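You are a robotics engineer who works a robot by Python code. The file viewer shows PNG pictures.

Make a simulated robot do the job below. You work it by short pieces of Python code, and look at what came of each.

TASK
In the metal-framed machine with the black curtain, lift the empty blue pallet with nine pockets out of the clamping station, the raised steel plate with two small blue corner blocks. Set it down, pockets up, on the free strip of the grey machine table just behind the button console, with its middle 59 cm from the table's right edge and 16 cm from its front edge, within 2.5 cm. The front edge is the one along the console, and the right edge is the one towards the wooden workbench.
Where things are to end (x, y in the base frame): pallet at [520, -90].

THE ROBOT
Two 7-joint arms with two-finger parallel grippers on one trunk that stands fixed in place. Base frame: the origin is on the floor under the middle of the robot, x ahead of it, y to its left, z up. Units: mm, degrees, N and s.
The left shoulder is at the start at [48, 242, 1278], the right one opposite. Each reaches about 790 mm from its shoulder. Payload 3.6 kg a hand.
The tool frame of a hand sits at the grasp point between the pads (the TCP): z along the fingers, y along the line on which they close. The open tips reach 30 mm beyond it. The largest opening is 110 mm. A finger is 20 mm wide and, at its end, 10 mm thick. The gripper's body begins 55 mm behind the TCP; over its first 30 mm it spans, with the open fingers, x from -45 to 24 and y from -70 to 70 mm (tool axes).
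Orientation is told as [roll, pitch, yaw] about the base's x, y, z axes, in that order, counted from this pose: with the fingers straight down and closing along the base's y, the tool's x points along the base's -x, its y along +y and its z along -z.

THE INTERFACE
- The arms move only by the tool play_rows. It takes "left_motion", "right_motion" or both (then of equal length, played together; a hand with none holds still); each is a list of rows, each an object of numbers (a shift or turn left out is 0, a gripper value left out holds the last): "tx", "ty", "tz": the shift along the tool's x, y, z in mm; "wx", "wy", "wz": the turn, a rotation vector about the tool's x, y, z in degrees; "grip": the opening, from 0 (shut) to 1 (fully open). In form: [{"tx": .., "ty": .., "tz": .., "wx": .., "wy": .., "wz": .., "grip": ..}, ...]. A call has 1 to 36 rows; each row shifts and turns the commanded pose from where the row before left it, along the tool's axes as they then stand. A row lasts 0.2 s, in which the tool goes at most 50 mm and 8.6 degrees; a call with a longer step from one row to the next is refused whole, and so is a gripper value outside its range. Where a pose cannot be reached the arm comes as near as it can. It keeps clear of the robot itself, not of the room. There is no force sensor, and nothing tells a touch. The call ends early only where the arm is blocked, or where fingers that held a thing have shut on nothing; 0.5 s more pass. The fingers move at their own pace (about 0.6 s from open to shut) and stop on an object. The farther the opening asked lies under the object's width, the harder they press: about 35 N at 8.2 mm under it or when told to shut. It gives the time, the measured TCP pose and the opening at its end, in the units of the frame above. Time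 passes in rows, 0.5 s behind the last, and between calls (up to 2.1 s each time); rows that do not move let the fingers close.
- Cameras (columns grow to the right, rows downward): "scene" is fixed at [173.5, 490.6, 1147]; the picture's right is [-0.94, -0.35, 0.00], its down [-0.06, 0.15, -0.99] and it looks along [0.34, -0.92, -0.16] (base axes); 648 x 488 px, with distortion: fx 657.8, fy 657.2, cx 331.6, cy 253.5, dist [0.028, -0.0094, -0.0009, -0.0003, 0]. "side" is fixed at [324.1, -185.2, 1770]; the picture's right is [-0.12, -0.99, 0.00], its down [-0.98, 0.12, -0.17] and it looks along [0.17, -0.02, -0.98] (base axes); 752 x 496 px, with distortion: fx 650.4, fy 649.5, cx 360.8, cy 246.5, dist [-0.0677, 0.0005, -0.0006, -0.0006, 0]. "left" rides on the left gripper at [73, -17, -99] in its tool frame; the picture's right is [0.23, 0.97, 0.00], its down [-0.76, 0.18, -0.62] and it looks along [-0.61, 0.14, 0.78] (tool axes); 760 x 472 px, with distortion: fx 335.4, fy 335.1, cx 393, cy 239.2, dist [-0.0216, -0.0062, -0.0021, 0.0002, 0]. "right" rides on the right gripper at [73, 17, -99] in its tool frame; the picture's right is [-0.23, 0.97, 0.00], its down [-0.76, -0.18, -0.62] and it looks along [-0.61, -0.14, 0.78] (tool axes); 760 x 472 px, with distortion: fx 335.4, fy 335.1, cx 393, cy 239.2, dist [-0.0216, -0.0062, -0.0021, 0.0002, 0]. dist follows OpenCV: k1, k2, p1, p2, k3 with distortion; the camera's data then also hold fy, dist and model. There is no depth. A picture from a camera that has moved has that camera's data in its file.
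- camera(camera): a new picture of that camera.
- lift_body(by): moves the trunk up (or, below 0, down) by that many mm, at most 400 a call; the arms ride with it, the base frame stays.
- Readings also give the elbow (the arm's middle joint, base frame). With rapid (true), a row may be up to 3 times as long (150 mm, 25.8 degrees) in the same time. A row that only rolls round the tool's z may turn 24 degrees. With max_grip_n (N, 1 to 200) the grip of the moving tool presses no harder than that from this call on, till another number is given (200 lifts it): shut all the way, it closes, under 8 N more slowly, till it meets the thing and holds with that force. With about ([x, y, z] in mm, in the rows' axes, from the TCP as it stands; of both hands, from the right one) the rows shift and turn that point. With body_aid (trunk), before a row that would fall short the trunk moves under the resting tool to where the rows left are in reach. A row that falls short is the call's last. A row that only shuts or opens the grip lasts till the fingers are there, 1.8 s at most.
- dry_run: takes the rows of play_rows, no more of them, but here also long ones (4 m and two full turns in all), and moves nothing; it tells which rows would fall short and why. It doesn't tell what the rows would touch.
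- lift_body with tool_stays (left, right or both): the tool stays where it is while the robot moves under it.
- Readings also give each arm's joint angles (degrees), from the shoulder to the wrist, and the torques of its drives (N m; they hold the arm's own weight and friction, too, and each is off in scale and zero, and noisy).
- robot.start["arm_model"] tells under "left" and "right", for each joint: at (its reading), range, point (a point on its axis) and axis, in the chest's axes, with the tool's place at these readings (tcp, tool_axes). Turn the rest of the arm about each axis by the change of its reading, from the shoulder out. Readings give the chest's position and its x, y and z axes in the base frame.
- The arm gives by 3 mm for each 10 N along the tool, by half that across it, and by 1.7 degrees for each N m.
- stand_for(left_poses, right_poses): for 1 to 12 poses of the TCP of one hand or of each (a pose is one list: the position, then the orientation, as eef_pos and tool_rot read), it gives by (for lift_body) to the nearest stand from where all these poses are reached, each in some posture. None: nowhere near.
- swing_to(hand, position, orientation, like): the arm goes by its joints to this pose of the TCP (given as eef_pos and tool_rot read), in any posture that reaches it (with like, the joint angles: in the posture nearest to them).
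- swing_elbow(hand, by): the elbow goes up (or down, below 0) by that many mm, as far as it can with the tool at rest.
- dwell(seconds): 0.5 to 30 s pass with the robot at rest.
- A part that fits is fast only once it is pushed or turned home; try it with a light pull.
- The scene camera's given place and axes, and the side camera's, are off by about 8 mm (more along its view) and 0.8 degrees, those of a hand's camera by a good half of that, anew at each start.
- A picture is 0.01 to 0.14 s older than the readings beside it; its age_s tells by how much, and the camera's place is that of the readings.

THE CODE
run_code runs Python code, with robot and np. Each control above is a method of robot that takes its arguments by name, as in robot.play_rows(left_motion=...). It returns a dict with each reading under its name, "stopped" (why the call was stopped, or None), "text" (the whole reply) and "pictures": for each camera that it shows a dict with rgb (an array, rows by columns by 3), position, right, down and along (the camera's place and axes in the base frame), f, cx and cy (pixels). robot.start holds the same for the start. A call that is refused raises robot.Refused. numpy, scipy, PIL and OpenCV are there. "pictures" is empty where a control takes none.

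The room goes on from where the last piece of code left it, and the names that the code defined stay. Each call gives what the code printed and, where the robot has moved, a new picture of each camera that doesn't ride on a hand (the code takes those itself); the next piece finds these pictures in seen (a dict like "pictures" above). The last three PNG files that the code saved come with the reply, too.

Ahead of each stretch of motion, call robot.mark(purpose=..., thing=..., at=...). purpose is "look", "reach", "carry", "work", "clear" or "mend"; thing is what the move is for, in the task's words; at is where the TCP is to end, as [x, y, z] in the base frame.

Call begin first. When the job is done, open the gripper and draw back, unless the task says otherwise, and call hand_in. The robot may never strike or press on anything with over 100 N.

Request:
begin()

```text
The code runs in /workdir/runs/start0.
clock: 0.0
left_eef_pos: [473.7, -34.6, 1227.3]
left_tool_rot: [-0.1, -0.1, -0.1]
left_opening: 110.0
left_joint angles: [111.1, 1.7, -87.9, 69.7, 146.6, -121.4, 111.1]
left_joint torques: [17.66, 3.06, 7.35, -0.47, 0.02, -0.11, 0.14]
left_elbow: [345.0, 221.4, 1370.5]
right_eef_pos: [306.2, -328.8, 1198.6]
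right_tool_rot: [-0.1, 0.0, 0.1]
right_opening: 110.0
right_joint angles: [87.3, 77.6, -56.8, 132.9, 162.8, -142.1, 113.4]
right_joint torques: [7.71, 1.54, 5.69, -2.15, -0.05, 0.0, -0.07]
right_elbow: [140.3, -537.5, 1280.4]
trunk travel left (down, up): [-393.0, 370.0]
chest position: [28.7, -0.1, 1279.8]
chest axes: [[0.997, -0.0002, -0.0776], [0.0002, 1.0, 0.0002], [0.0776, -0.0002, 0.997]]
at 0 s; pictures: scene, side
```

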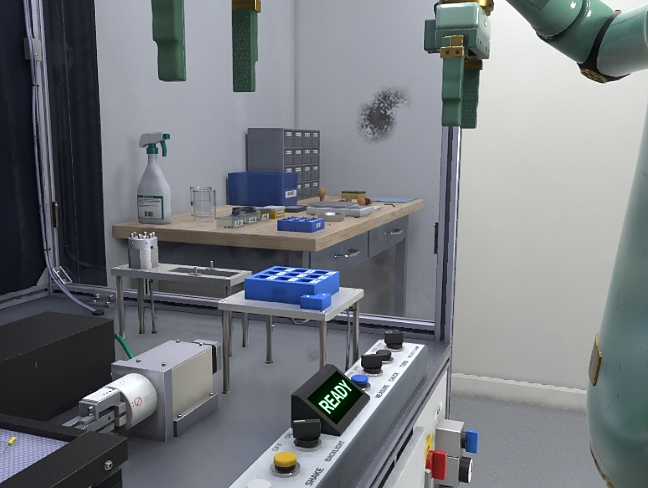

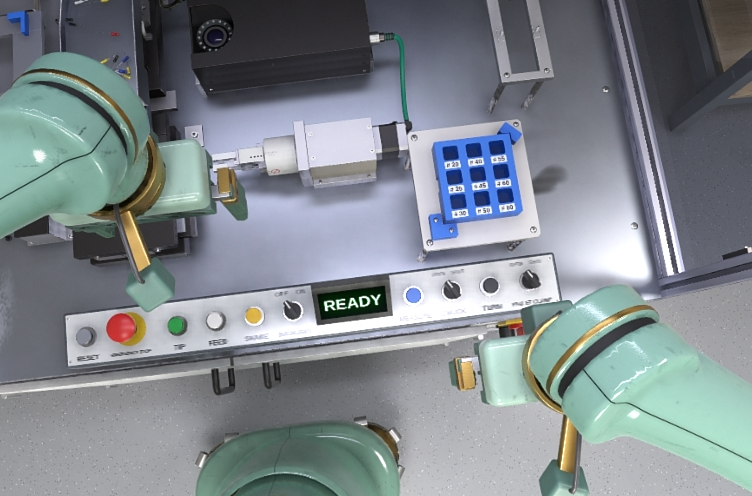

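```python
import cv2, os
from PIL import Image
print(robot.start.keys())
S=robot.start
for k,v in S['pictures'].items(): print(k,{a:b for a,b in v.items() if a!='rgb'})
def crop(p,box,s,name):
    im=Image.fromarray(np.asarray(p['rgb']).astype(np.uint8)).crop(box)
    im=im.resize((im.width*s,im.height*s),Image.BICUBIC); im.save(name)
crop(S['pictures']['side'],(380,100,600,330),5,'a.png')
L=robot.camera(camera='left');R=robot.camera(camera='right')
Image.fromarray(L['pictures']['left']['rgb']).save('l.png');Image.fromarray(R['pictures']['right']['rgb']).save('r.png')
print(S['arm_model'])
```

```text
dict_keys(['stopped', 'text', 'clock', 'left_eef_pos', 'left_tool_rot', 'left_opening', 'left_joint angles', 'left_joint torques', 'left_elbow', 'right_eef_pos', 'right_tool_rot', 'right_opening', 'right_joint angles', 'right_joint torques', 'right_elbow', 'trunk travel left (down, up)', 'chest position', 'chest axes', 'pictures', 'arm_model'])
scene {'position': array([ 173.5,  490.6, 1147. ]), 'right': array([-0.937 , -0.3493,  0.    ]), 'down': array([-0.0563,  0.1512, -0.9869]), 'along': array([ 0.3447, -0.9248, -0.1613]), 'f': 657.8, 'cx': 331.6, 'cy': 253.5, 'fy': 657.2, 'dist': array([ 0.028 , -0.0094, -0.0009, -0.0003,  0.    ]), 'model': 'radial', 'age_s': 0.033}
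right {'position': array([ 233.9, -312.1, 1297.8]), 'right': array([0.2259, 0.9741, 0.0014]), 'down': array([ 0.7617, -0.1775,  0.6232]), 'along': array([ 0.6073, -0.1396, -0.7821]), 'f': 335.4, 'cx': 393.0, 'cy': 239.2, 'fy': 335.1, 'dist': array([-0.0216, -0.0062, -0.0021,  0.0002,  0.    ]), 'model': 'radial', 'age_s': 0.041}
left {'position': array([ 401.1,  -51. , 1324.7]), 'right': array([-0.228 ,  0.9736, -0.    ]), 'down': array([0.7624, 0.1786, 0.6219]), 'along': array([ 0.6056,  0.1419, -0.783 ]), 'f': 335.4, 'cx': 393.0, 'cy': 239.2, 'fy': 335.1, 'dist': array([-0.0216, -0.0062, -0.0021,  0.0002,  0.    ]), 'model': 'radial', 'age_s': 0.021}
side {'position': array([ 324.1, -185.2, 1770. ]), 'right': array([-0.123 , -0.9924,  0.    ]), 'down': array([-0.9772,  0.1211, -0.1744]), 'along': array([ 0.1731, -0.0214, -0.9847]), 'f': 650.4, 'cx': 360.8, 'cy': 246.5, 'fy': 649.5, 'dist': array([-0.0677,  0.0005, -0.0006, -0.0006,  0.    ]), 'model': 'radial', 'age_s': 0.043}
{'left': {'at': [111.09, 1.69, -87.91, 69.69, 146.55, -121.38, 111.1], 'range': [[-66.0, 170.0], [-23.0, 147.0], [-147.0, 147.0], [2.0, 144.0], [-164.0, 164.0], [-164.0, 164.0], [-172.0, 172.0]], 'point': [[19.4, 173.9, 0.2], [19.4, 242.0, 0.2], [106.7, 244.7, 33.9], [310.8, 222.1, 113.8], [367.2, 147.6, 138.6], [433.2, -33.8, 171.4], [437.5, -33.9, 116.5]], 'axis': [[0.0, -1.0, 0.0002], [-0.3603, 0.0002, 0.9328], [-0.9324, -0.0296, -0.3601], [0.3611, -0.0367, -0.9318], [-0.3371, 0.9265, -0.1671], [-0.8445, 0.3112, 0.4359], [-0.0776, 0.0003, 0.997]], 'slides': [False, False, False, False, False, False, False], 'tcp': [447.9, -33.9, -18.1], 'tool_axes': [[-0.997, -0.0008, -0.0776], [-0.0008, 1.0, -0.0003], [0.0776, -0.0003, -0.997]]}, 'right': {'at': [87.28, 77.55, -56.85, 132.93, 162.8, -142.07,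 113.38], 'range': [[-66.0, 170.0], [-23.0, 147.0], [-147.0, 147.0], [2.0, 144.0], [-164.0, 164.0], [-164.0, 164.0], [-172.0, 172.0]], 'point': [[19.4, -173.4, 0.3], [19.4, -241.5, 0.3], [39.6, -332.9, -0.7], [111.2, -540.9, 12.0], [175.8, -484.6, 56.8], [267.9, -328.5, 130.9], [272.2, -328.6, 76.1]], 'axis': [[0.0, -1.0, 0.0002], [-0.047, -0.0002, -0.9989], [0.2153, -0.9765, -0.0099], [-0.4941, -0.1177, 0.8614], [0.47, 0.7973, 0.3786], [0.8311, 0.3446, -0.4364], [0.0788, -0.0011, -0.9969]], 'slides': [False, False, False, False, False, False, False], 'tcp': [282.8, -328.7, -58.5], 'tool_axes': [[-0.9969, -0.0019, -0.0788], [-0.0018, 1.0, -0.0013], [0.0788, -0.0011, -0.9969]]}}
at 0 s; pictures: a.png, l.png, r.png
```

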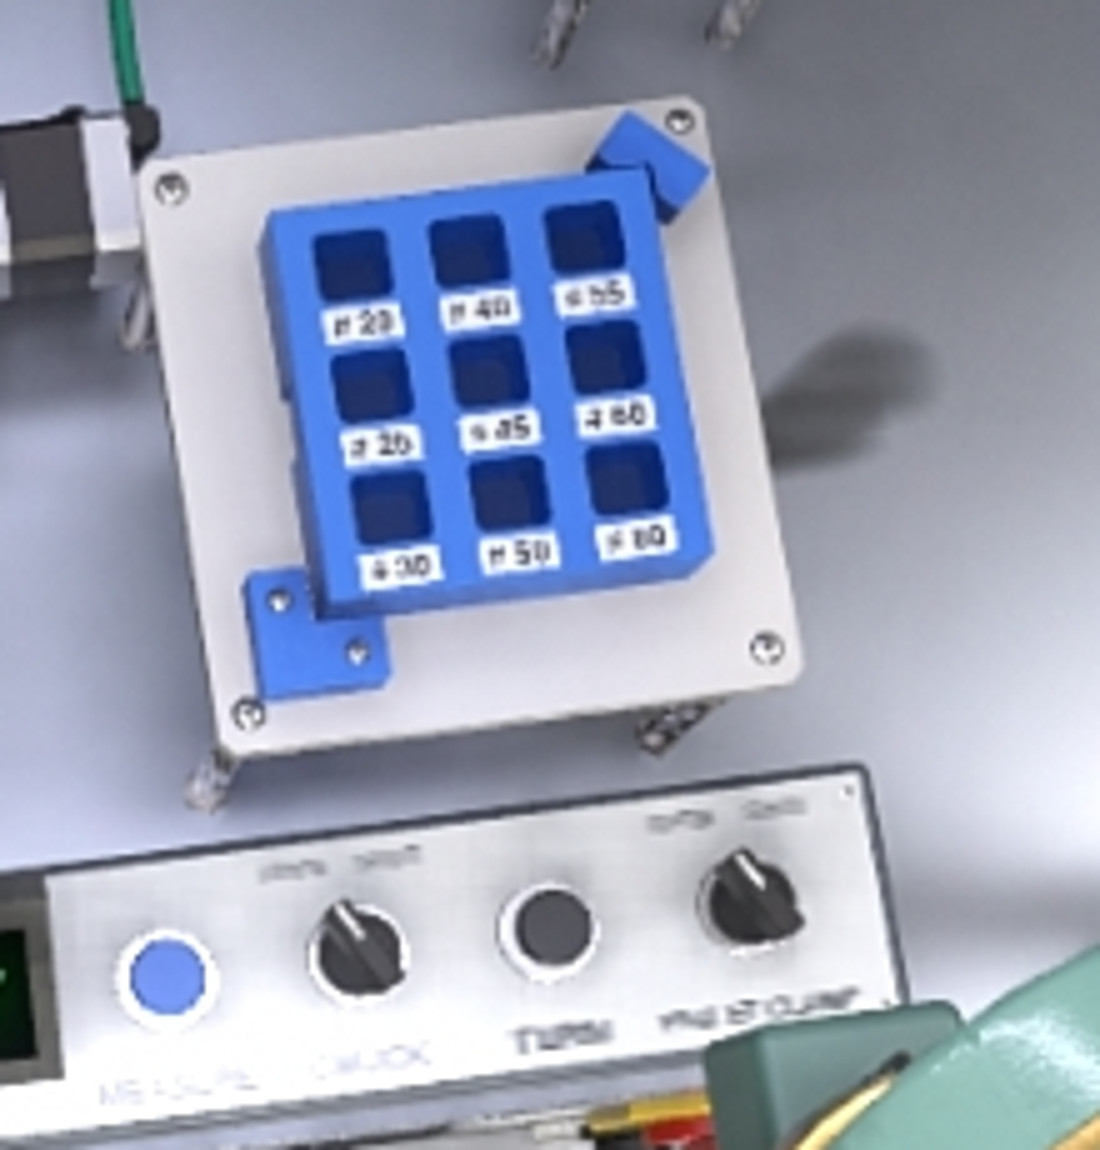

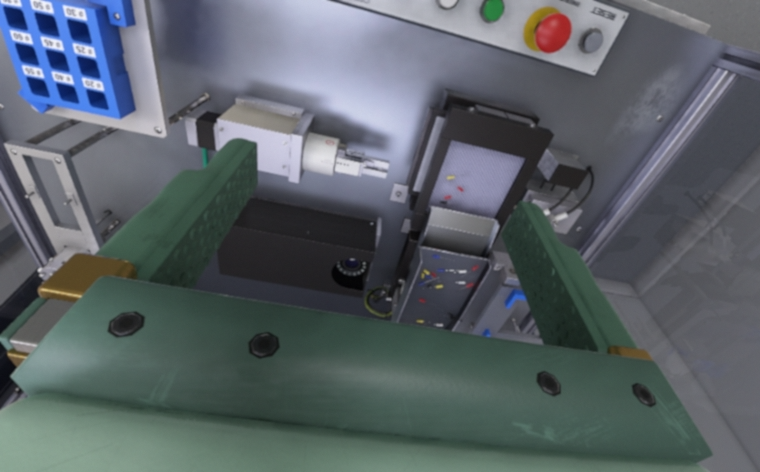

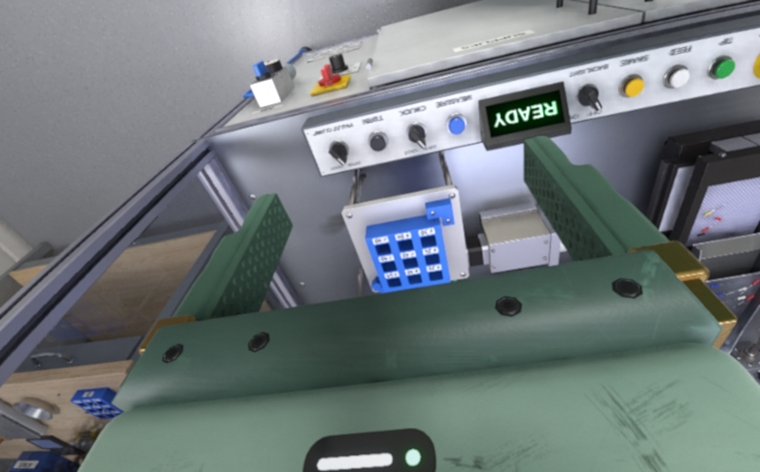

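```python
P0=dict(S['pictures']); P0['left']=L['pictures']['left']; P0['right']=R['pictures']['right']
crop(P0['scene'],(210,240,380,340),7,'a.png')
crop(P0['right'],(300,100,500,300),6,'b.png')
crop(P0['left'],(0,0,200,160),6,'c.png')
```

```text
at 0 s; pictures: a.png, b.png, c.png
```

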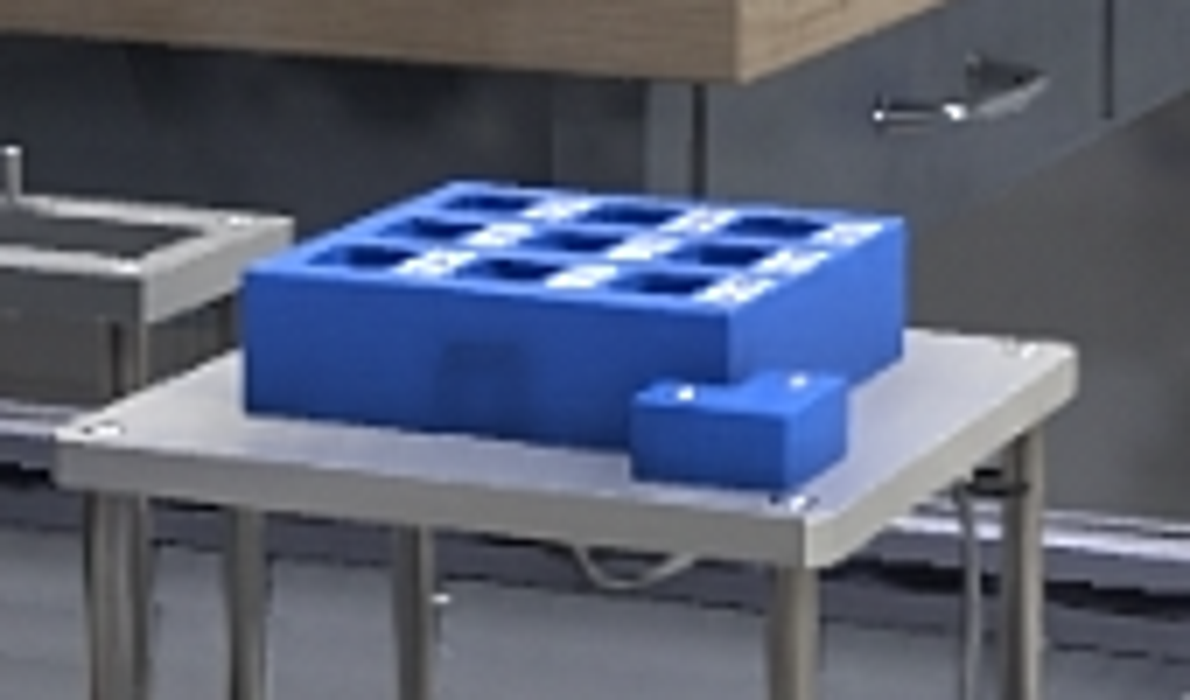

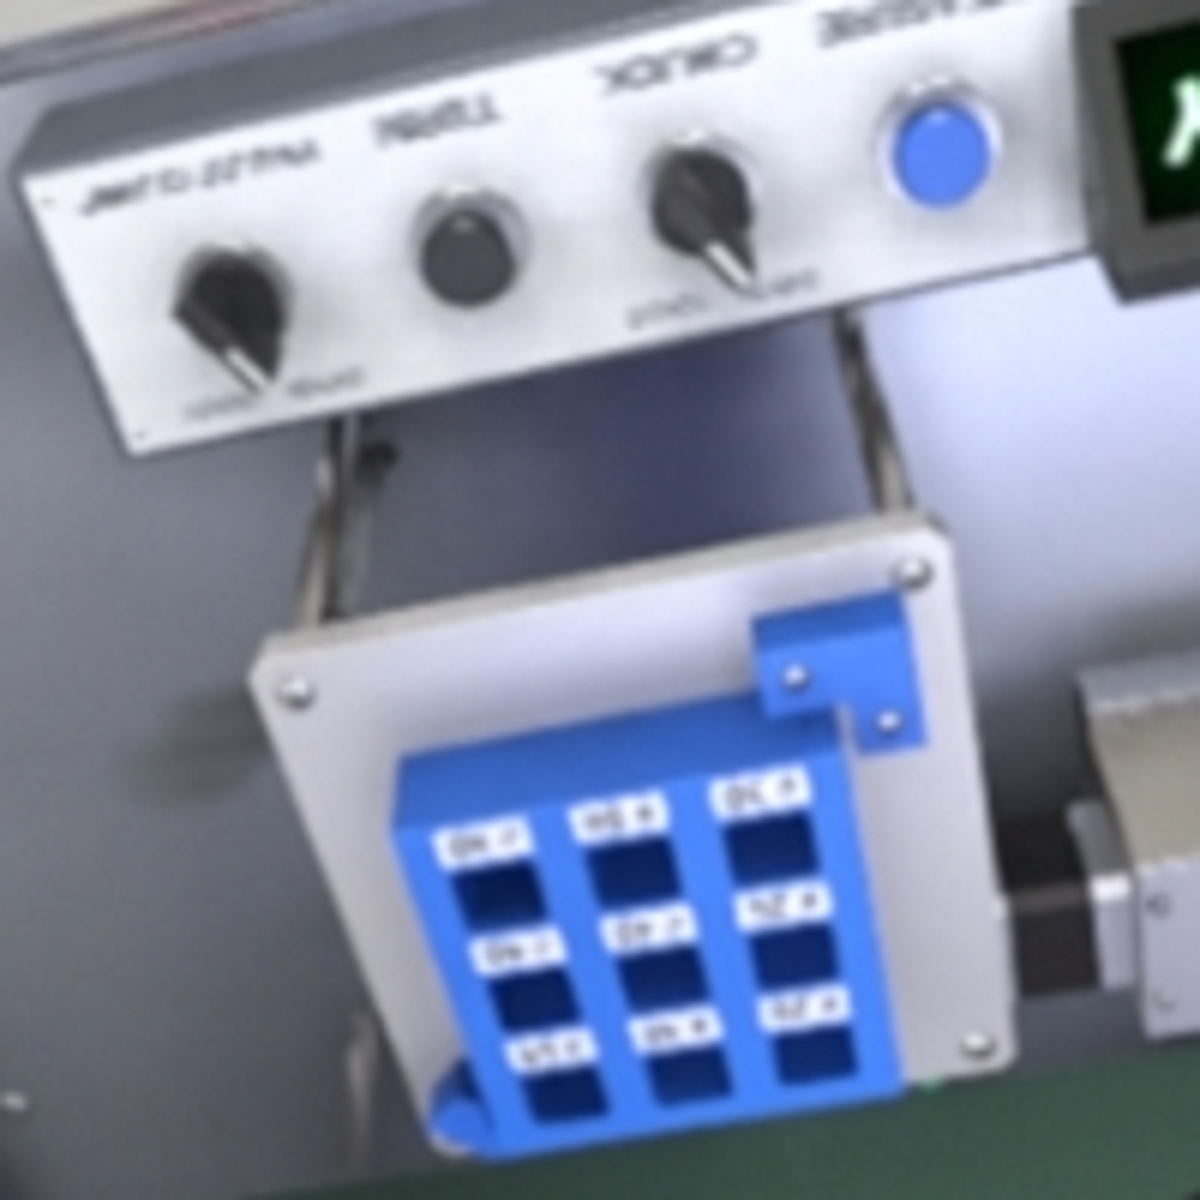

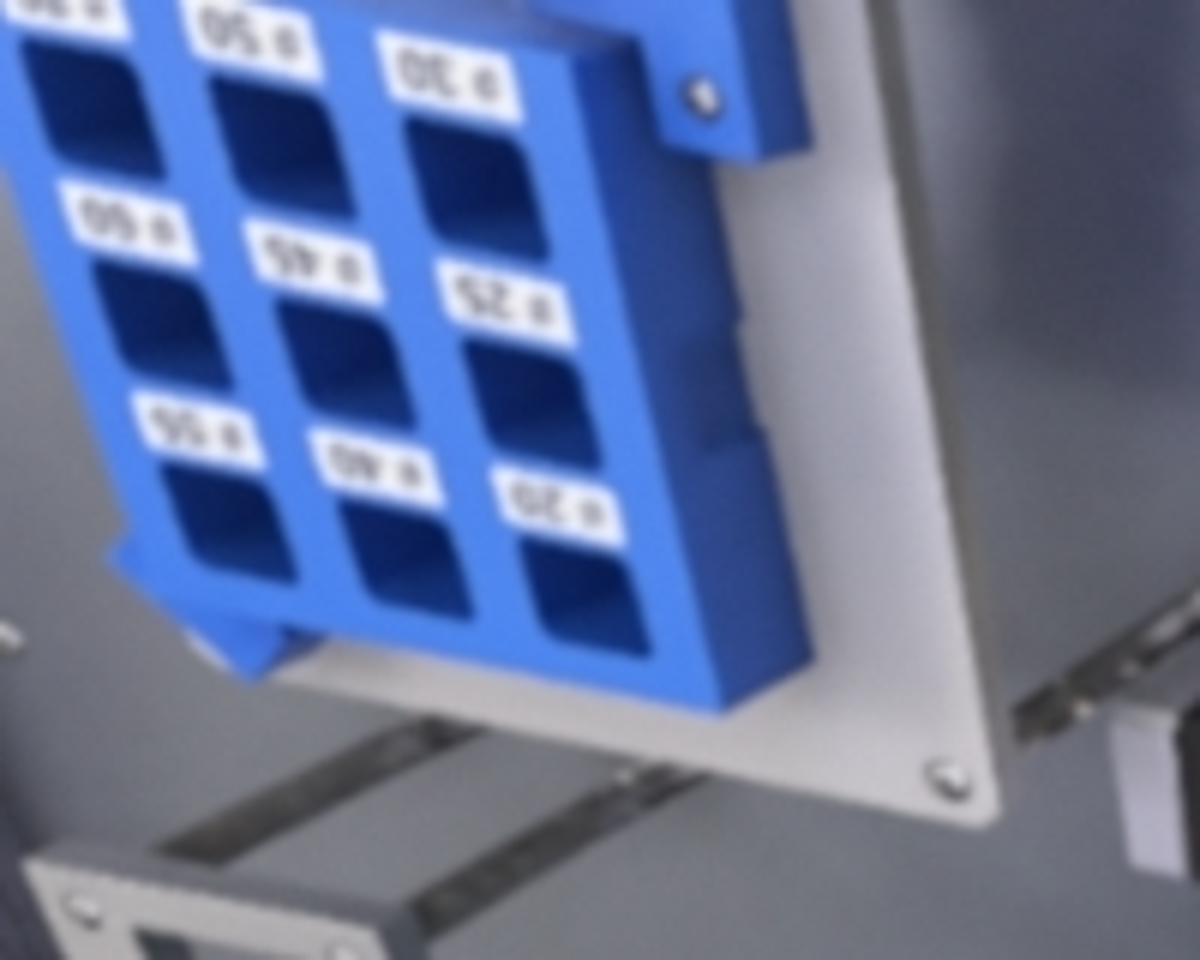

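```python
def ray(p,uv):
    K=np.array([[p['f'],0,p['cx']],[0,p['fy'],p['cy']],[0,0,1]])
    x,y=cv2.undistortPoints(np.array([[uv]],float),K,np.array(p['dist']))[0,0]
    d=x*p['right']+y*p['down']+p['along']; return np.array(p['position']),d/np.linalg.norm(d)
def proj(p,X):
    X=np.atleast_2d(np.array(X,float))-p['position']
    c=np.stack([X@p['right'],X@p['down'],X@p['along']],1)
    K=np.array([[p['f'],0,p['cx']],[0,p['fy'],p['cy']],[0,0,1]])
    return cv2.projectPoints(c,np.zeros(3),np.zeros(3),K,np.array(p['dist']))[0][:,0]
def tri(obs,P=None):
    P=P or P0
    A=np.zeros((3,3));b=np.zeros(3);rs=[]
    for k,uv in obs.items():
        o,d=ray(P[k],uv);M=np.eye(3)-np.outer(d,d);A+=M;b+=M@o;rs.append((o,M))
    X=np.linalg.solve(A,b);return X.round(1),[round(float(np.linalg.norm(M@(X-o))),1) for o,M in rs]
def onz(p,uv,z):
    o,d=ray(p,uv);return (o+d*(z-o[2])/d[2]).round(1)
def cc(x0,y0,s): return lambda u,v:(x0+(u+.5)/s-.5,y0+(v+.5)/s-.5)
si=cc(380,100,5);sc=cc(210,240,7);ri=cc(300,100,6);le=cc(0,0,6)
OB={'A':dict(side=si(272,211),scene=sc(246,271),left=le(722,713)),
'B':dict(side=si(329,602),scene=sc(729,311),left=le(571,58),right=ri(838,757)),
'C':dict(side=si(714,555),scene=sc(905,216),right=ri(393,829)),
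'D':dict(side=si(645,168),scene=sc(453,181)),
'Ab':dict(scene=sc(246,411),left=le(814,660)),
's1':dict(side=si(170,188),scene=sc(100,430),left=le(947,778),right=ri(978,1046)),
's2':dict(side=si(249,714),scene=sc(793,501),right=ri(912,573)),
's3':dict(side=si(767,647),scene=sc(1018,348),right=ri(296,692)),
'b1':dict(side=si(280,599),scene=sc(685,393),right=ri(888,721),left=le(703,97)),
'b2':dict(side=si(358,652),scene=sc(797,381),right=ri(795,677)),
'blue':dict(side=si(167,977),scene=(360,379),right=ri(941,155)),
}
for k,o in OB.items(): print(k,tri(o))
crop(P0['side'],(130,90,450,400),4,'a.png')
crop(P0['scene'],(40,290,460,488),3,'b.png')
crop(P0['left'],(150,0,640,260),3,'c.png')
```

```text
A (array([ 592.9, -312.6,  963.2]), [2.1, 8.7, 6.9])
B (array([ 488.1, -311.4,  963.3]), [2.6, 9.4, 6.0, 1.8])
C (array([ 489.9, -409.2,  962.8]), [5.3, 7.7, 5.5])
D (array([ 596.8, -410.5,  965.2]), [6.0, 6.0])
Ab (array([ 592.1, -309.2,  936.5]), [8.2, 8.2])
s1 (array([ 612.1, -290.5,  932.7]), [2.2, 10.8, 7.2, 3.6])
s2 (array([ 469.4, -290.2,  932.1]), [4.8, 7.2, 3.7])
s3 (array([ 470.2, -427.8,  932.4]), [5.6, 8.0, 5.3])
b1 (array([ 492.7, -300.7,  949.3]), [2.8, 9.5, 2.8, 6.0])
b2 (array([ 479.3, -318.4,  948. ]), [4.8, 7.3, 3.9])
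blue (array([ 410.6, -266.5,  856.1]), [4.9, 6.6, 2.9])
at 0 s; pictures: a.png, b.png, c.png
```

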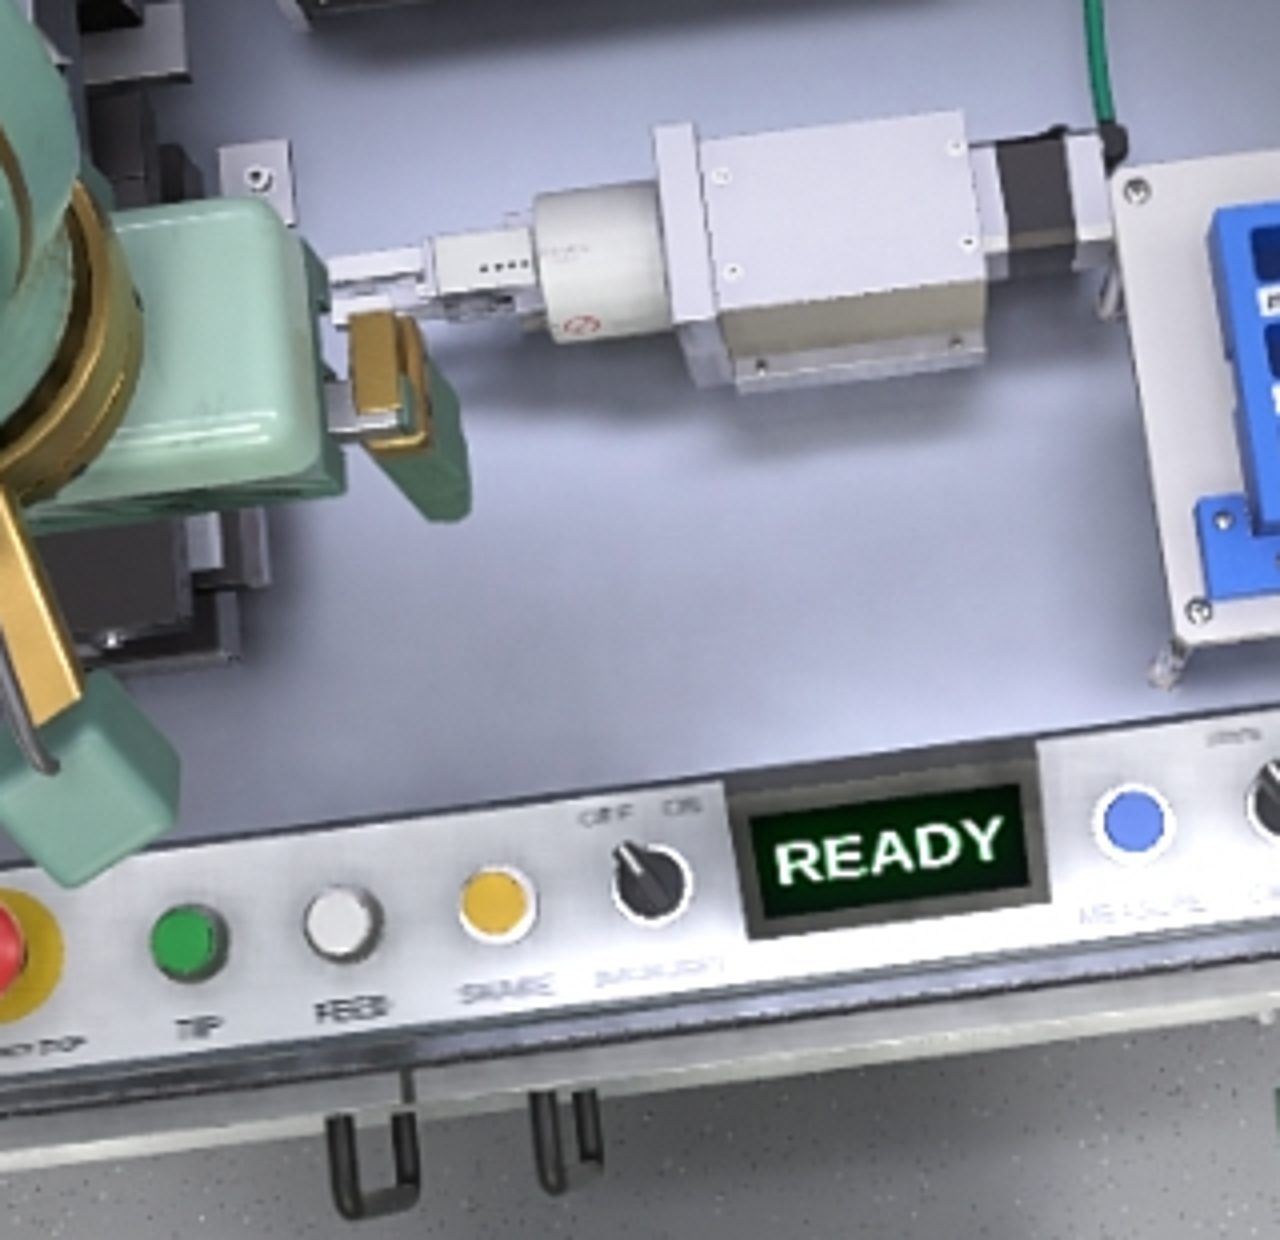

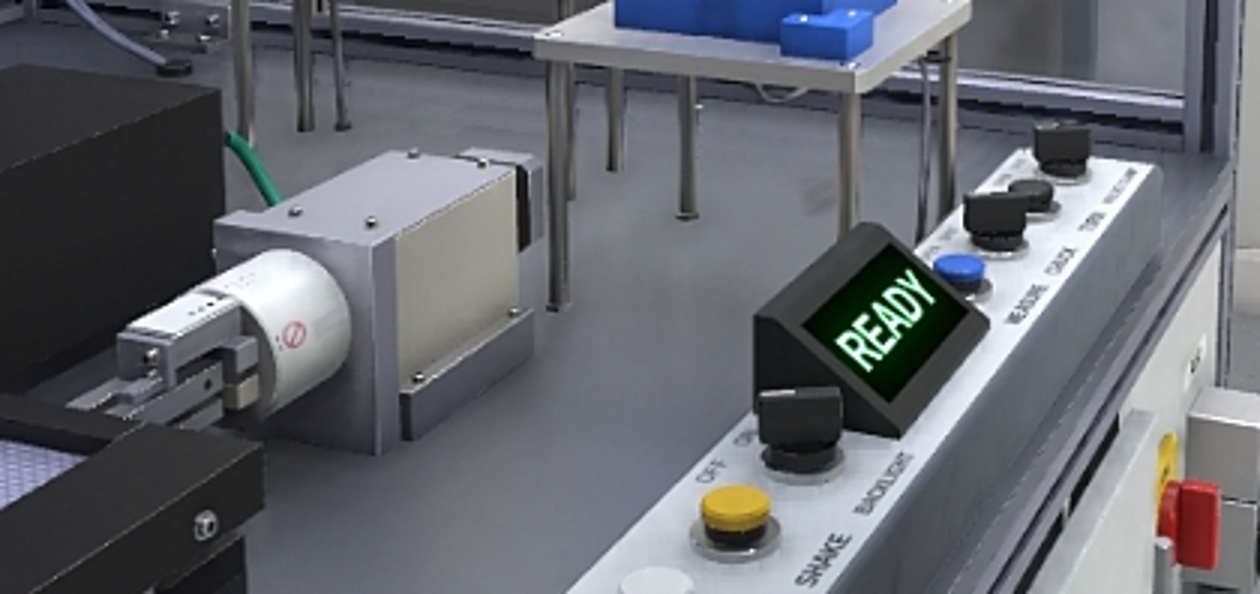

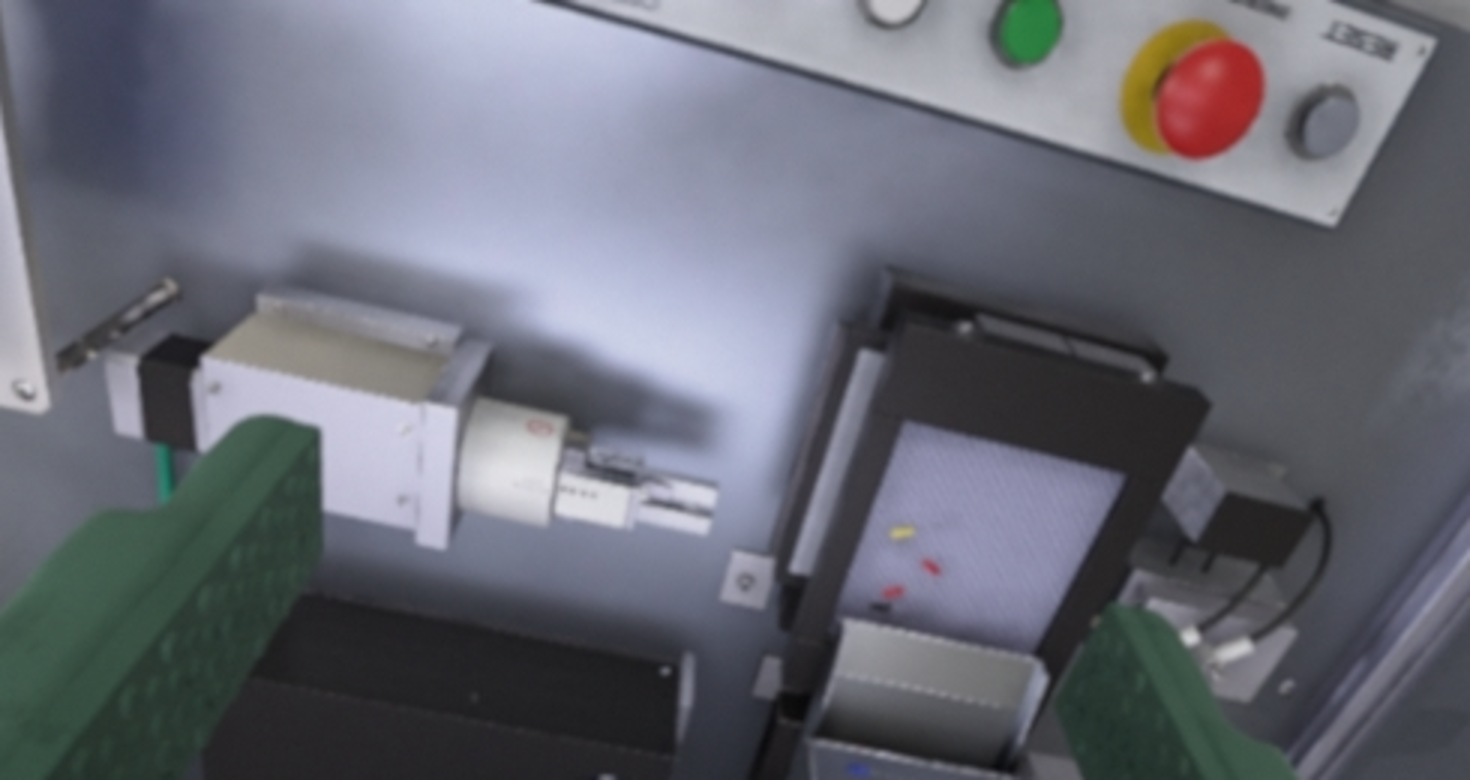

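```python
crop(P0['scene'],(135,0,285,110),7,'a.png')
crop(P0['scene'],(410,0,510,140),7,'b.png')
crop(P0['right'],(440,30,760,300),4,'c.png')
```

```text
at 0 s; pictures: a.png, b.png, c.png
```

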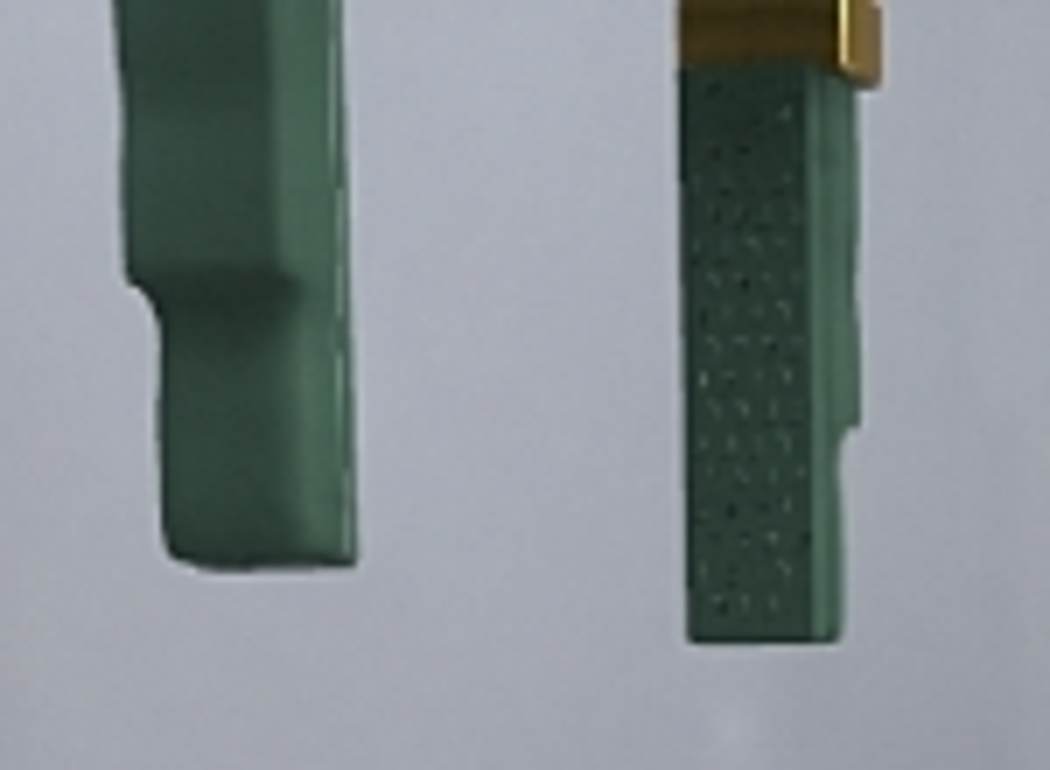

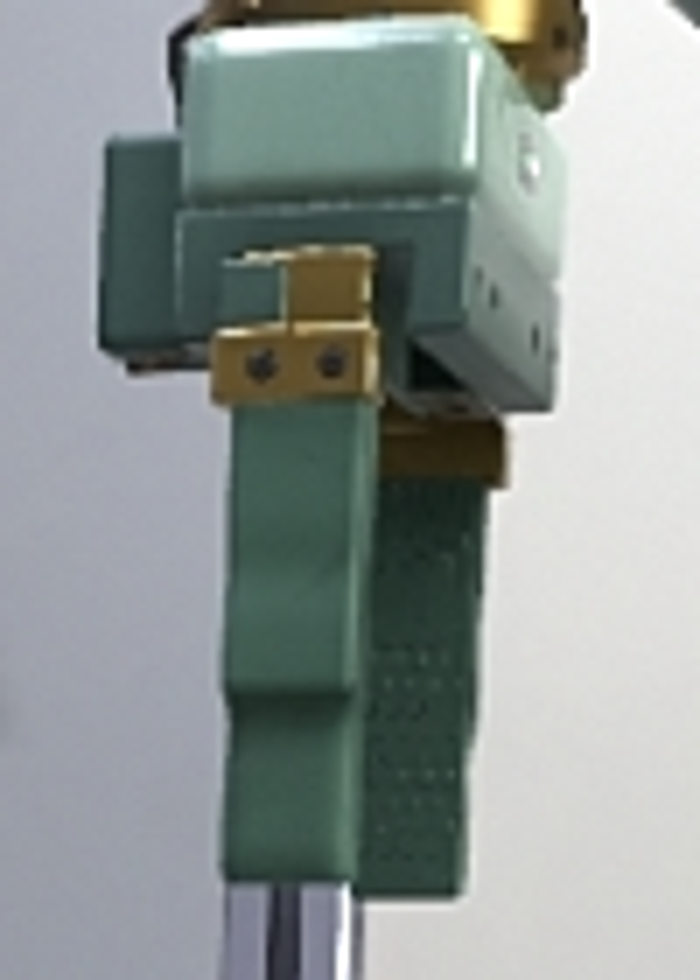

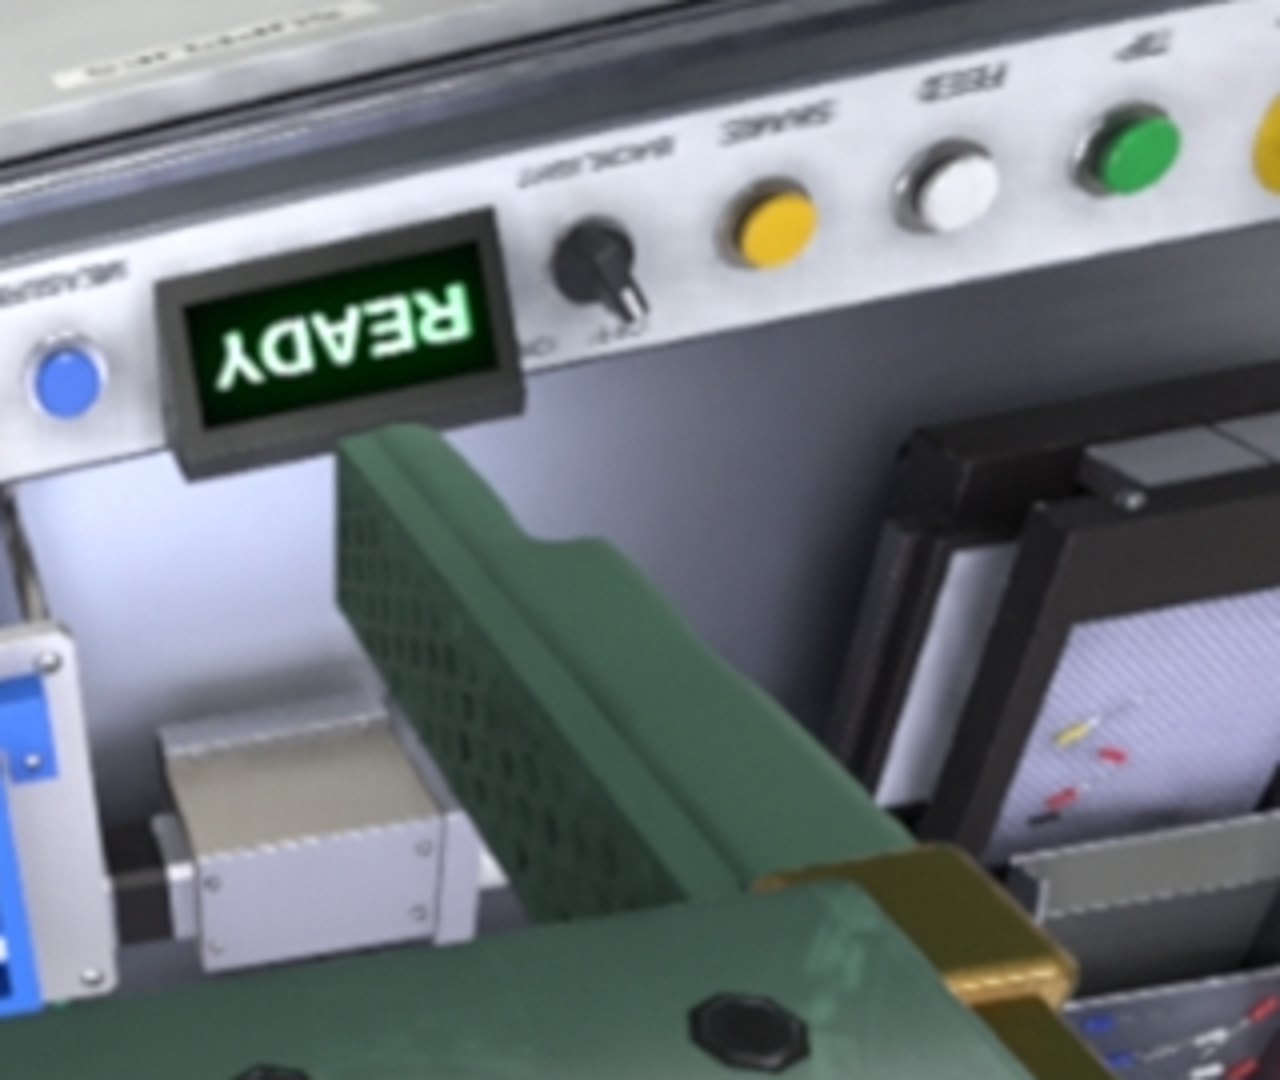

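```python
from scipy.optimize import least_squares
from scipy.spatial.transform import Rotation as Rot
si2=cc(130,90,4);sc2=cc(40,290,3);le2=cc(150,0,3);ri2=cc(440,30,4);sa=cc(135,0,7);sb=cc(410,0,7)
OB.update({
'blue':dict(side=si(167,977),scene=sc2(959,265),right=ri(941,158)),
'yel':dict(side=si2(495,902),scene=sc2(736,502),right=ri2(777,230)),
'wht':dict(side=si2(337,922),right=ri2(957,193)),
'grn':dict(side=si2(184,943),right=ri2(1139,153),left=le2(1032,30)),
'c1':dict(side=si2(733,271),scene=sc2(371,221),right=ri2(424,847),left=le2(405,428)),
'c2':dict(side=si2(721,177),scene=sc2(295,211),right=ri2(419,912),left=le2(404,499)),
'c3':dict(side=si2(968,243),scene=sc2(483,162),right=ri2(211,883),left=le2(214,387)),
'c4':dict(side=si2(955,147),scene=sc2(413,153),right=ri2(215,947)),
'leg':dict(side=si2(1107,312),scene=sc2(558,308),left=le2(172,288)),
'cf':dict(side=si2(697,388),scene=sc2(379,455),left=le2(492,345)),
'cs':dict(side=si2(762,365),scene=sc2(419,377),left=le2(432,341)),
'fs':dict(side=si2(259,178),left=le2(746,580)),
'fy':dict(right=ri2(1074,733),left=le2(902,533)),
'fr':dict(right=ri2(1113,754),left=le2(932,568)),
'd1':dict(side=si2(750,940),scene=sc2(898,437),right=ri2(494,207)),
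'd2':dict(side=si2(1051,901),scene=sc2(990,327),right=ri2(155,284)),
'd3':dict(side=si2(722,783),scene=sc2(755,316),right=ri2(524,410)),
'fscrew':dict(side=si2(113,638),scene=sc2(207,525),right=ri2(1130,497),left=le2(964,328)),
})
del OB['fscrew']['scene']
KN=[('scene',(483.7,-89.6,1197.3),sa(688,641)),('scene',(463.7,-89.6,1197.3),sa(811,641)),('scene',(463.7,20.4,1197.3),sa(358,566)),
('scene',(296.2,-383.8,1168.6),sb(456,899)),
('right',(296.2,-273.8,1168.6),ri2(338,440)),('right',(316.2,-273.8,1168.6),ri2(337,603)),
('right',(296.2,-383.8,1168.6),(276,193)),('right',(316.2,-383.8,1168.6),(292.5,226)),
('left',(463.7,-89.6,1197.3),le2(320,432)),('left',(483.7,-89.6,1197.3),le2(323,555))]
for k,X,uv in KN: print(k,proj(P0[k],X)[0].round(1),np.round(uv,1))
cams=['scene','side','left','right']
def adj(p,d):
    q=dict(p);R_=Rot.from_rotvec(np.radians(d[3:])).as_matrix()
    q['position']=p['position']+d[:3]
    for a in('right','down','along'): q[a]=R_@p[a]
    return q
names=list(OB)
x0=np.r_[np.zeros(24),np.concatenate([tri(OB[n])[0] for n in names])]
def res(x):
    P={c:adj(P0[c],x[6*i:6*i+6]) for i,c in enumerate(cams)}
    r=[]
    for i,c in enumerate(cams):
        s=1 if i<2 else .55
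        r+=list(x[6*i:6*i+3]/(6*s))+list(x[6*i+3:6*i+6]/(.55*s))
    for j,n in enumerate(names):
        for c,uv in OB[n].items(): r+=list((proj(P[c],x[24+3*j:27+3*j])[0]-uv)/.5)
    for k,X,uv in KN: r+=list((proj(P[k],X)[0]-uv)/(1.2 if k=='scene' else 3))
    return np.array(r)
sol=least_squares(res,x0,loss='soft_l1');x=sol.x
print(x[:24].reshape(4,6).round(2),np.abs(sol.fun).max(),np.sqrt((sol.fun**2).mean()))
P1={c:adj(P0[c],x[6*i:6*i+6]) for i,c in enumerate(cams)}
PT={n:x[24+3*j:27+3*j] for j,n in enumerate(names)}
for n in names: print(n,PT[n].round(1),tri(OB[n],P1)[1])
for k,X,uv in KN: print(k,proj(P1[k],X)[0].round(1),np.round(uv,1))
```

```text
scene [240.2  92.9] [232.9  91.1]
scene [258.9  92.3] [250.4  91.1]
scene [196.6  81.8] [185.7  80.4]
scene [479.8 128.7] [474.7 128. ]
right [521.1 139.4] [524.1 139.6]
right [520.9 182.6] [523.9 180.4]
right [267.4 193.5] [276 193]
right [286.1 228.5] [292.5 226. ]
left [262.  142.1] [256.3 143.7]
left [262.4 185.5] [257.3 184.7]
[[-3.19 -6.81  5.79  0.34  0.71 -0.19]
 [ 1.69 -2.05 -3.16  0.34  0.   -0.24]
 [-1.68  0.98 -1.77 -0.08 -0.68  0.58]
 [-2.84 -1.81  5.08  0.02 -0.1   0.03]] 2.9429001572912057 0.5779792023291714
A [ 591.7 -312.4  961.9] [0.4, 0.9, 0.4]
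B [ 487.5 -311.5  962.5] [0.9, 0.2, 0.5, 1.3]
C [ 486.6 -409.8  962.8] [0.6, 0.4, 0.8]
D [ 591.2 -410.4  962.5] [0.2, 0.2]
Ab [ 591.6 -312.6  933.2] [0.4, 0.4]
s1 [ 611.3 -290.9  932.6] [0.3, 0.3, 0.6, 0.2]
s2 [ 466.1 -290.5  932.7] [0.1, 0.1, 0.0]
s3 [ 466.6 -428.3  932.2] [0.3, 0.7, 0.6]
b1 [ 492.1 -301.   948.6] [0.3, 0.2, 0.2, 0.1]
b2 [ 476.1 -318.7  948.5] [0.1, 0.0, 0.1]
blue [ 407.4 -266.4  858.2] [0.4, 0.3, 0.4]
yel [407.6 -41.4 859.1] [0.3, 0.2, 0.4]
wht [408.3  15.  856.4] [0.3, 0.3]
grn [407.2  69.6 857.2] [0.2, 0.0, 0.2]
c1 [ 614.8 -150.9  888.1] [0.6, 0.2, 0.2, 0.7]
c2 [ 650.5 -150.6  887.8] [0.2, 0.2, 0.3, 0.6]
c3 [ 615.  -234.8  887.5] [0.3, 0.3, 0.4, 0.1]
c4 [ 651.  -234.8  887.6] [0.3, 0.3, 0.3]
leg [ 609.5 -288.5  801.4] [0.5, 0.5, 0.1]
cf [ 599.4 -128.8  802.1] [0.6, 0.2, 0.7]
cs [ 597.7 -155.   823.7] [0.8, 0.1, 0.8]
fs [708.2  33.6 796.2] [0.2, 0.2]
fy [604.5  82.  899.8] [0.4, 0.4]
fr [620.5 103.3 897.4] [0.0, 0.0]
d1 [ 384.3 -126.6  847.4] [0.6, 0.3, 0.6]
d2 [ 384.2 -234.   847. ] [0.2, 0.8, 0.8]
d3 [ 438.2 -126.6  883.6] [1.4, 0.9, 0.7]
fscrew [511.4  76.8 890.4] [0.7, 0.4, 0.4]
scene [231.9  90.7] [232.9  91.1]
scene [250.8  90.4] [250.4  91.1]
scene [186.5  80.3] [185.7  80.4]
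scene [474.4 127.9] [474.7 128. ]
right [521.6 139.6] [524.1 139.6]
right [521.3 181.2] [523.9 180.4]
right [276.6 191.6] [276 193]
right [294.1 225.7] [292.5 226. ]
left [257.5 141.8] [256.3 143.7]
left [257.9 185.2] [257.3 184.7]
at 0 s; pictures: none, as the robot has not moved
```

```python
R0=np.diag([-1.,1,-1])
def Rm(rpy): return Rot.from_euler('xyz',rpy,degrees=True).as_matrix()@R0
def rows_for(p0,rpy0,pts,rpy1=None):
    Ra=Rm(rpy0);n=len(pts)
    w=Rot.from_matrix(Ra.T@Rm(rpy1)).as_rotvec()/n if rpy1 is not None else np.zeros(3)
    out=[];p=np.array(p0,float)
    for q in pts:
        t=Ra.T@(np.array(q)-p);wd=np.degrees(w)
        out.append(dict(tx=float(t[0]),ty=float(t[1]),tz=float(t[2]),wx=float(wd[0]),wy=float(wd[1]),wz=float(wd[2])))
        Ra=Ra@Rot.from_rotvec(w).as_matrix();p=np.array(q,float)
    return out
from scipy.interpolate import BSpline
def path(ctrl,n):
    c=np.array(ctrl,float);k=min(2,len(c)-1)
    kn=np.r_[np.zeros(k),np.linspace(0,1,len(c)-k+1),np.ones(k)]
    Q=BSpline(kn,c,k)(np.linspace(0,1,600));s=np.r_[0,np.cumsum(np.linalg.norm(np.diff(Q,axis=0),axis=1))]
    u=np.arange(1,n+1)/n;u=u*u*(3-2*u)*s[-1]
    return np.stack([np.interp(u,s,Q[:,i]) for i in range(3)],1)
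p0=S['right_eef_pos']
way=[(539.3,-361,1020),(539.3,-361,968.5),(539.3,-361,1005),(528,-260,1005),(522,-195,990),(520,-140,940),(520,-90,890),(520,-90,836),(520,-90,900),(510,-170,990)]
print(robot.dry_run(right_motion=rows_for(p0,S['right_tool_rot'],way))['text'])
def overlay(p,segs,name,s=2):
    im=cv2.resize(np.ascontiguousarray(p['rgb']),None,fx=s,fy=s,interpolation=cv2.INTER_CUBIC)
    for a,b in segs:
        uv=(proj(p,np.linspace(a,b,20))+.5)*s-.5
        cv2.polylines(im,[uv.round().astype(np.int32)],False,(255,0,0),1)
    Image.fromarray(im).save(name)
def box(cx,cy,z,a=52.3,b=49.1):
    c=[(cx+a,cy+b,z),(cx-a,cy+b,z),(cx-a,cy-b,z),(cx+a,cy-b,z)];return [(c[i],c[(i+1)%4]) for i in range(4)]
segs=box(520,-90,800)+[((360,-680,800),(360,300,800)),((360,-680,800),(900,-680,800))]
overlay(P1['side'],segs,'a.png');overlay(P1['scene'],segs[:4]+[((360,-680,800),(360,0,800)),segs[5]],'b.png')
```

```text
every row is in reach
at 0 s; pictures: scene, side, a.png, b.png
```

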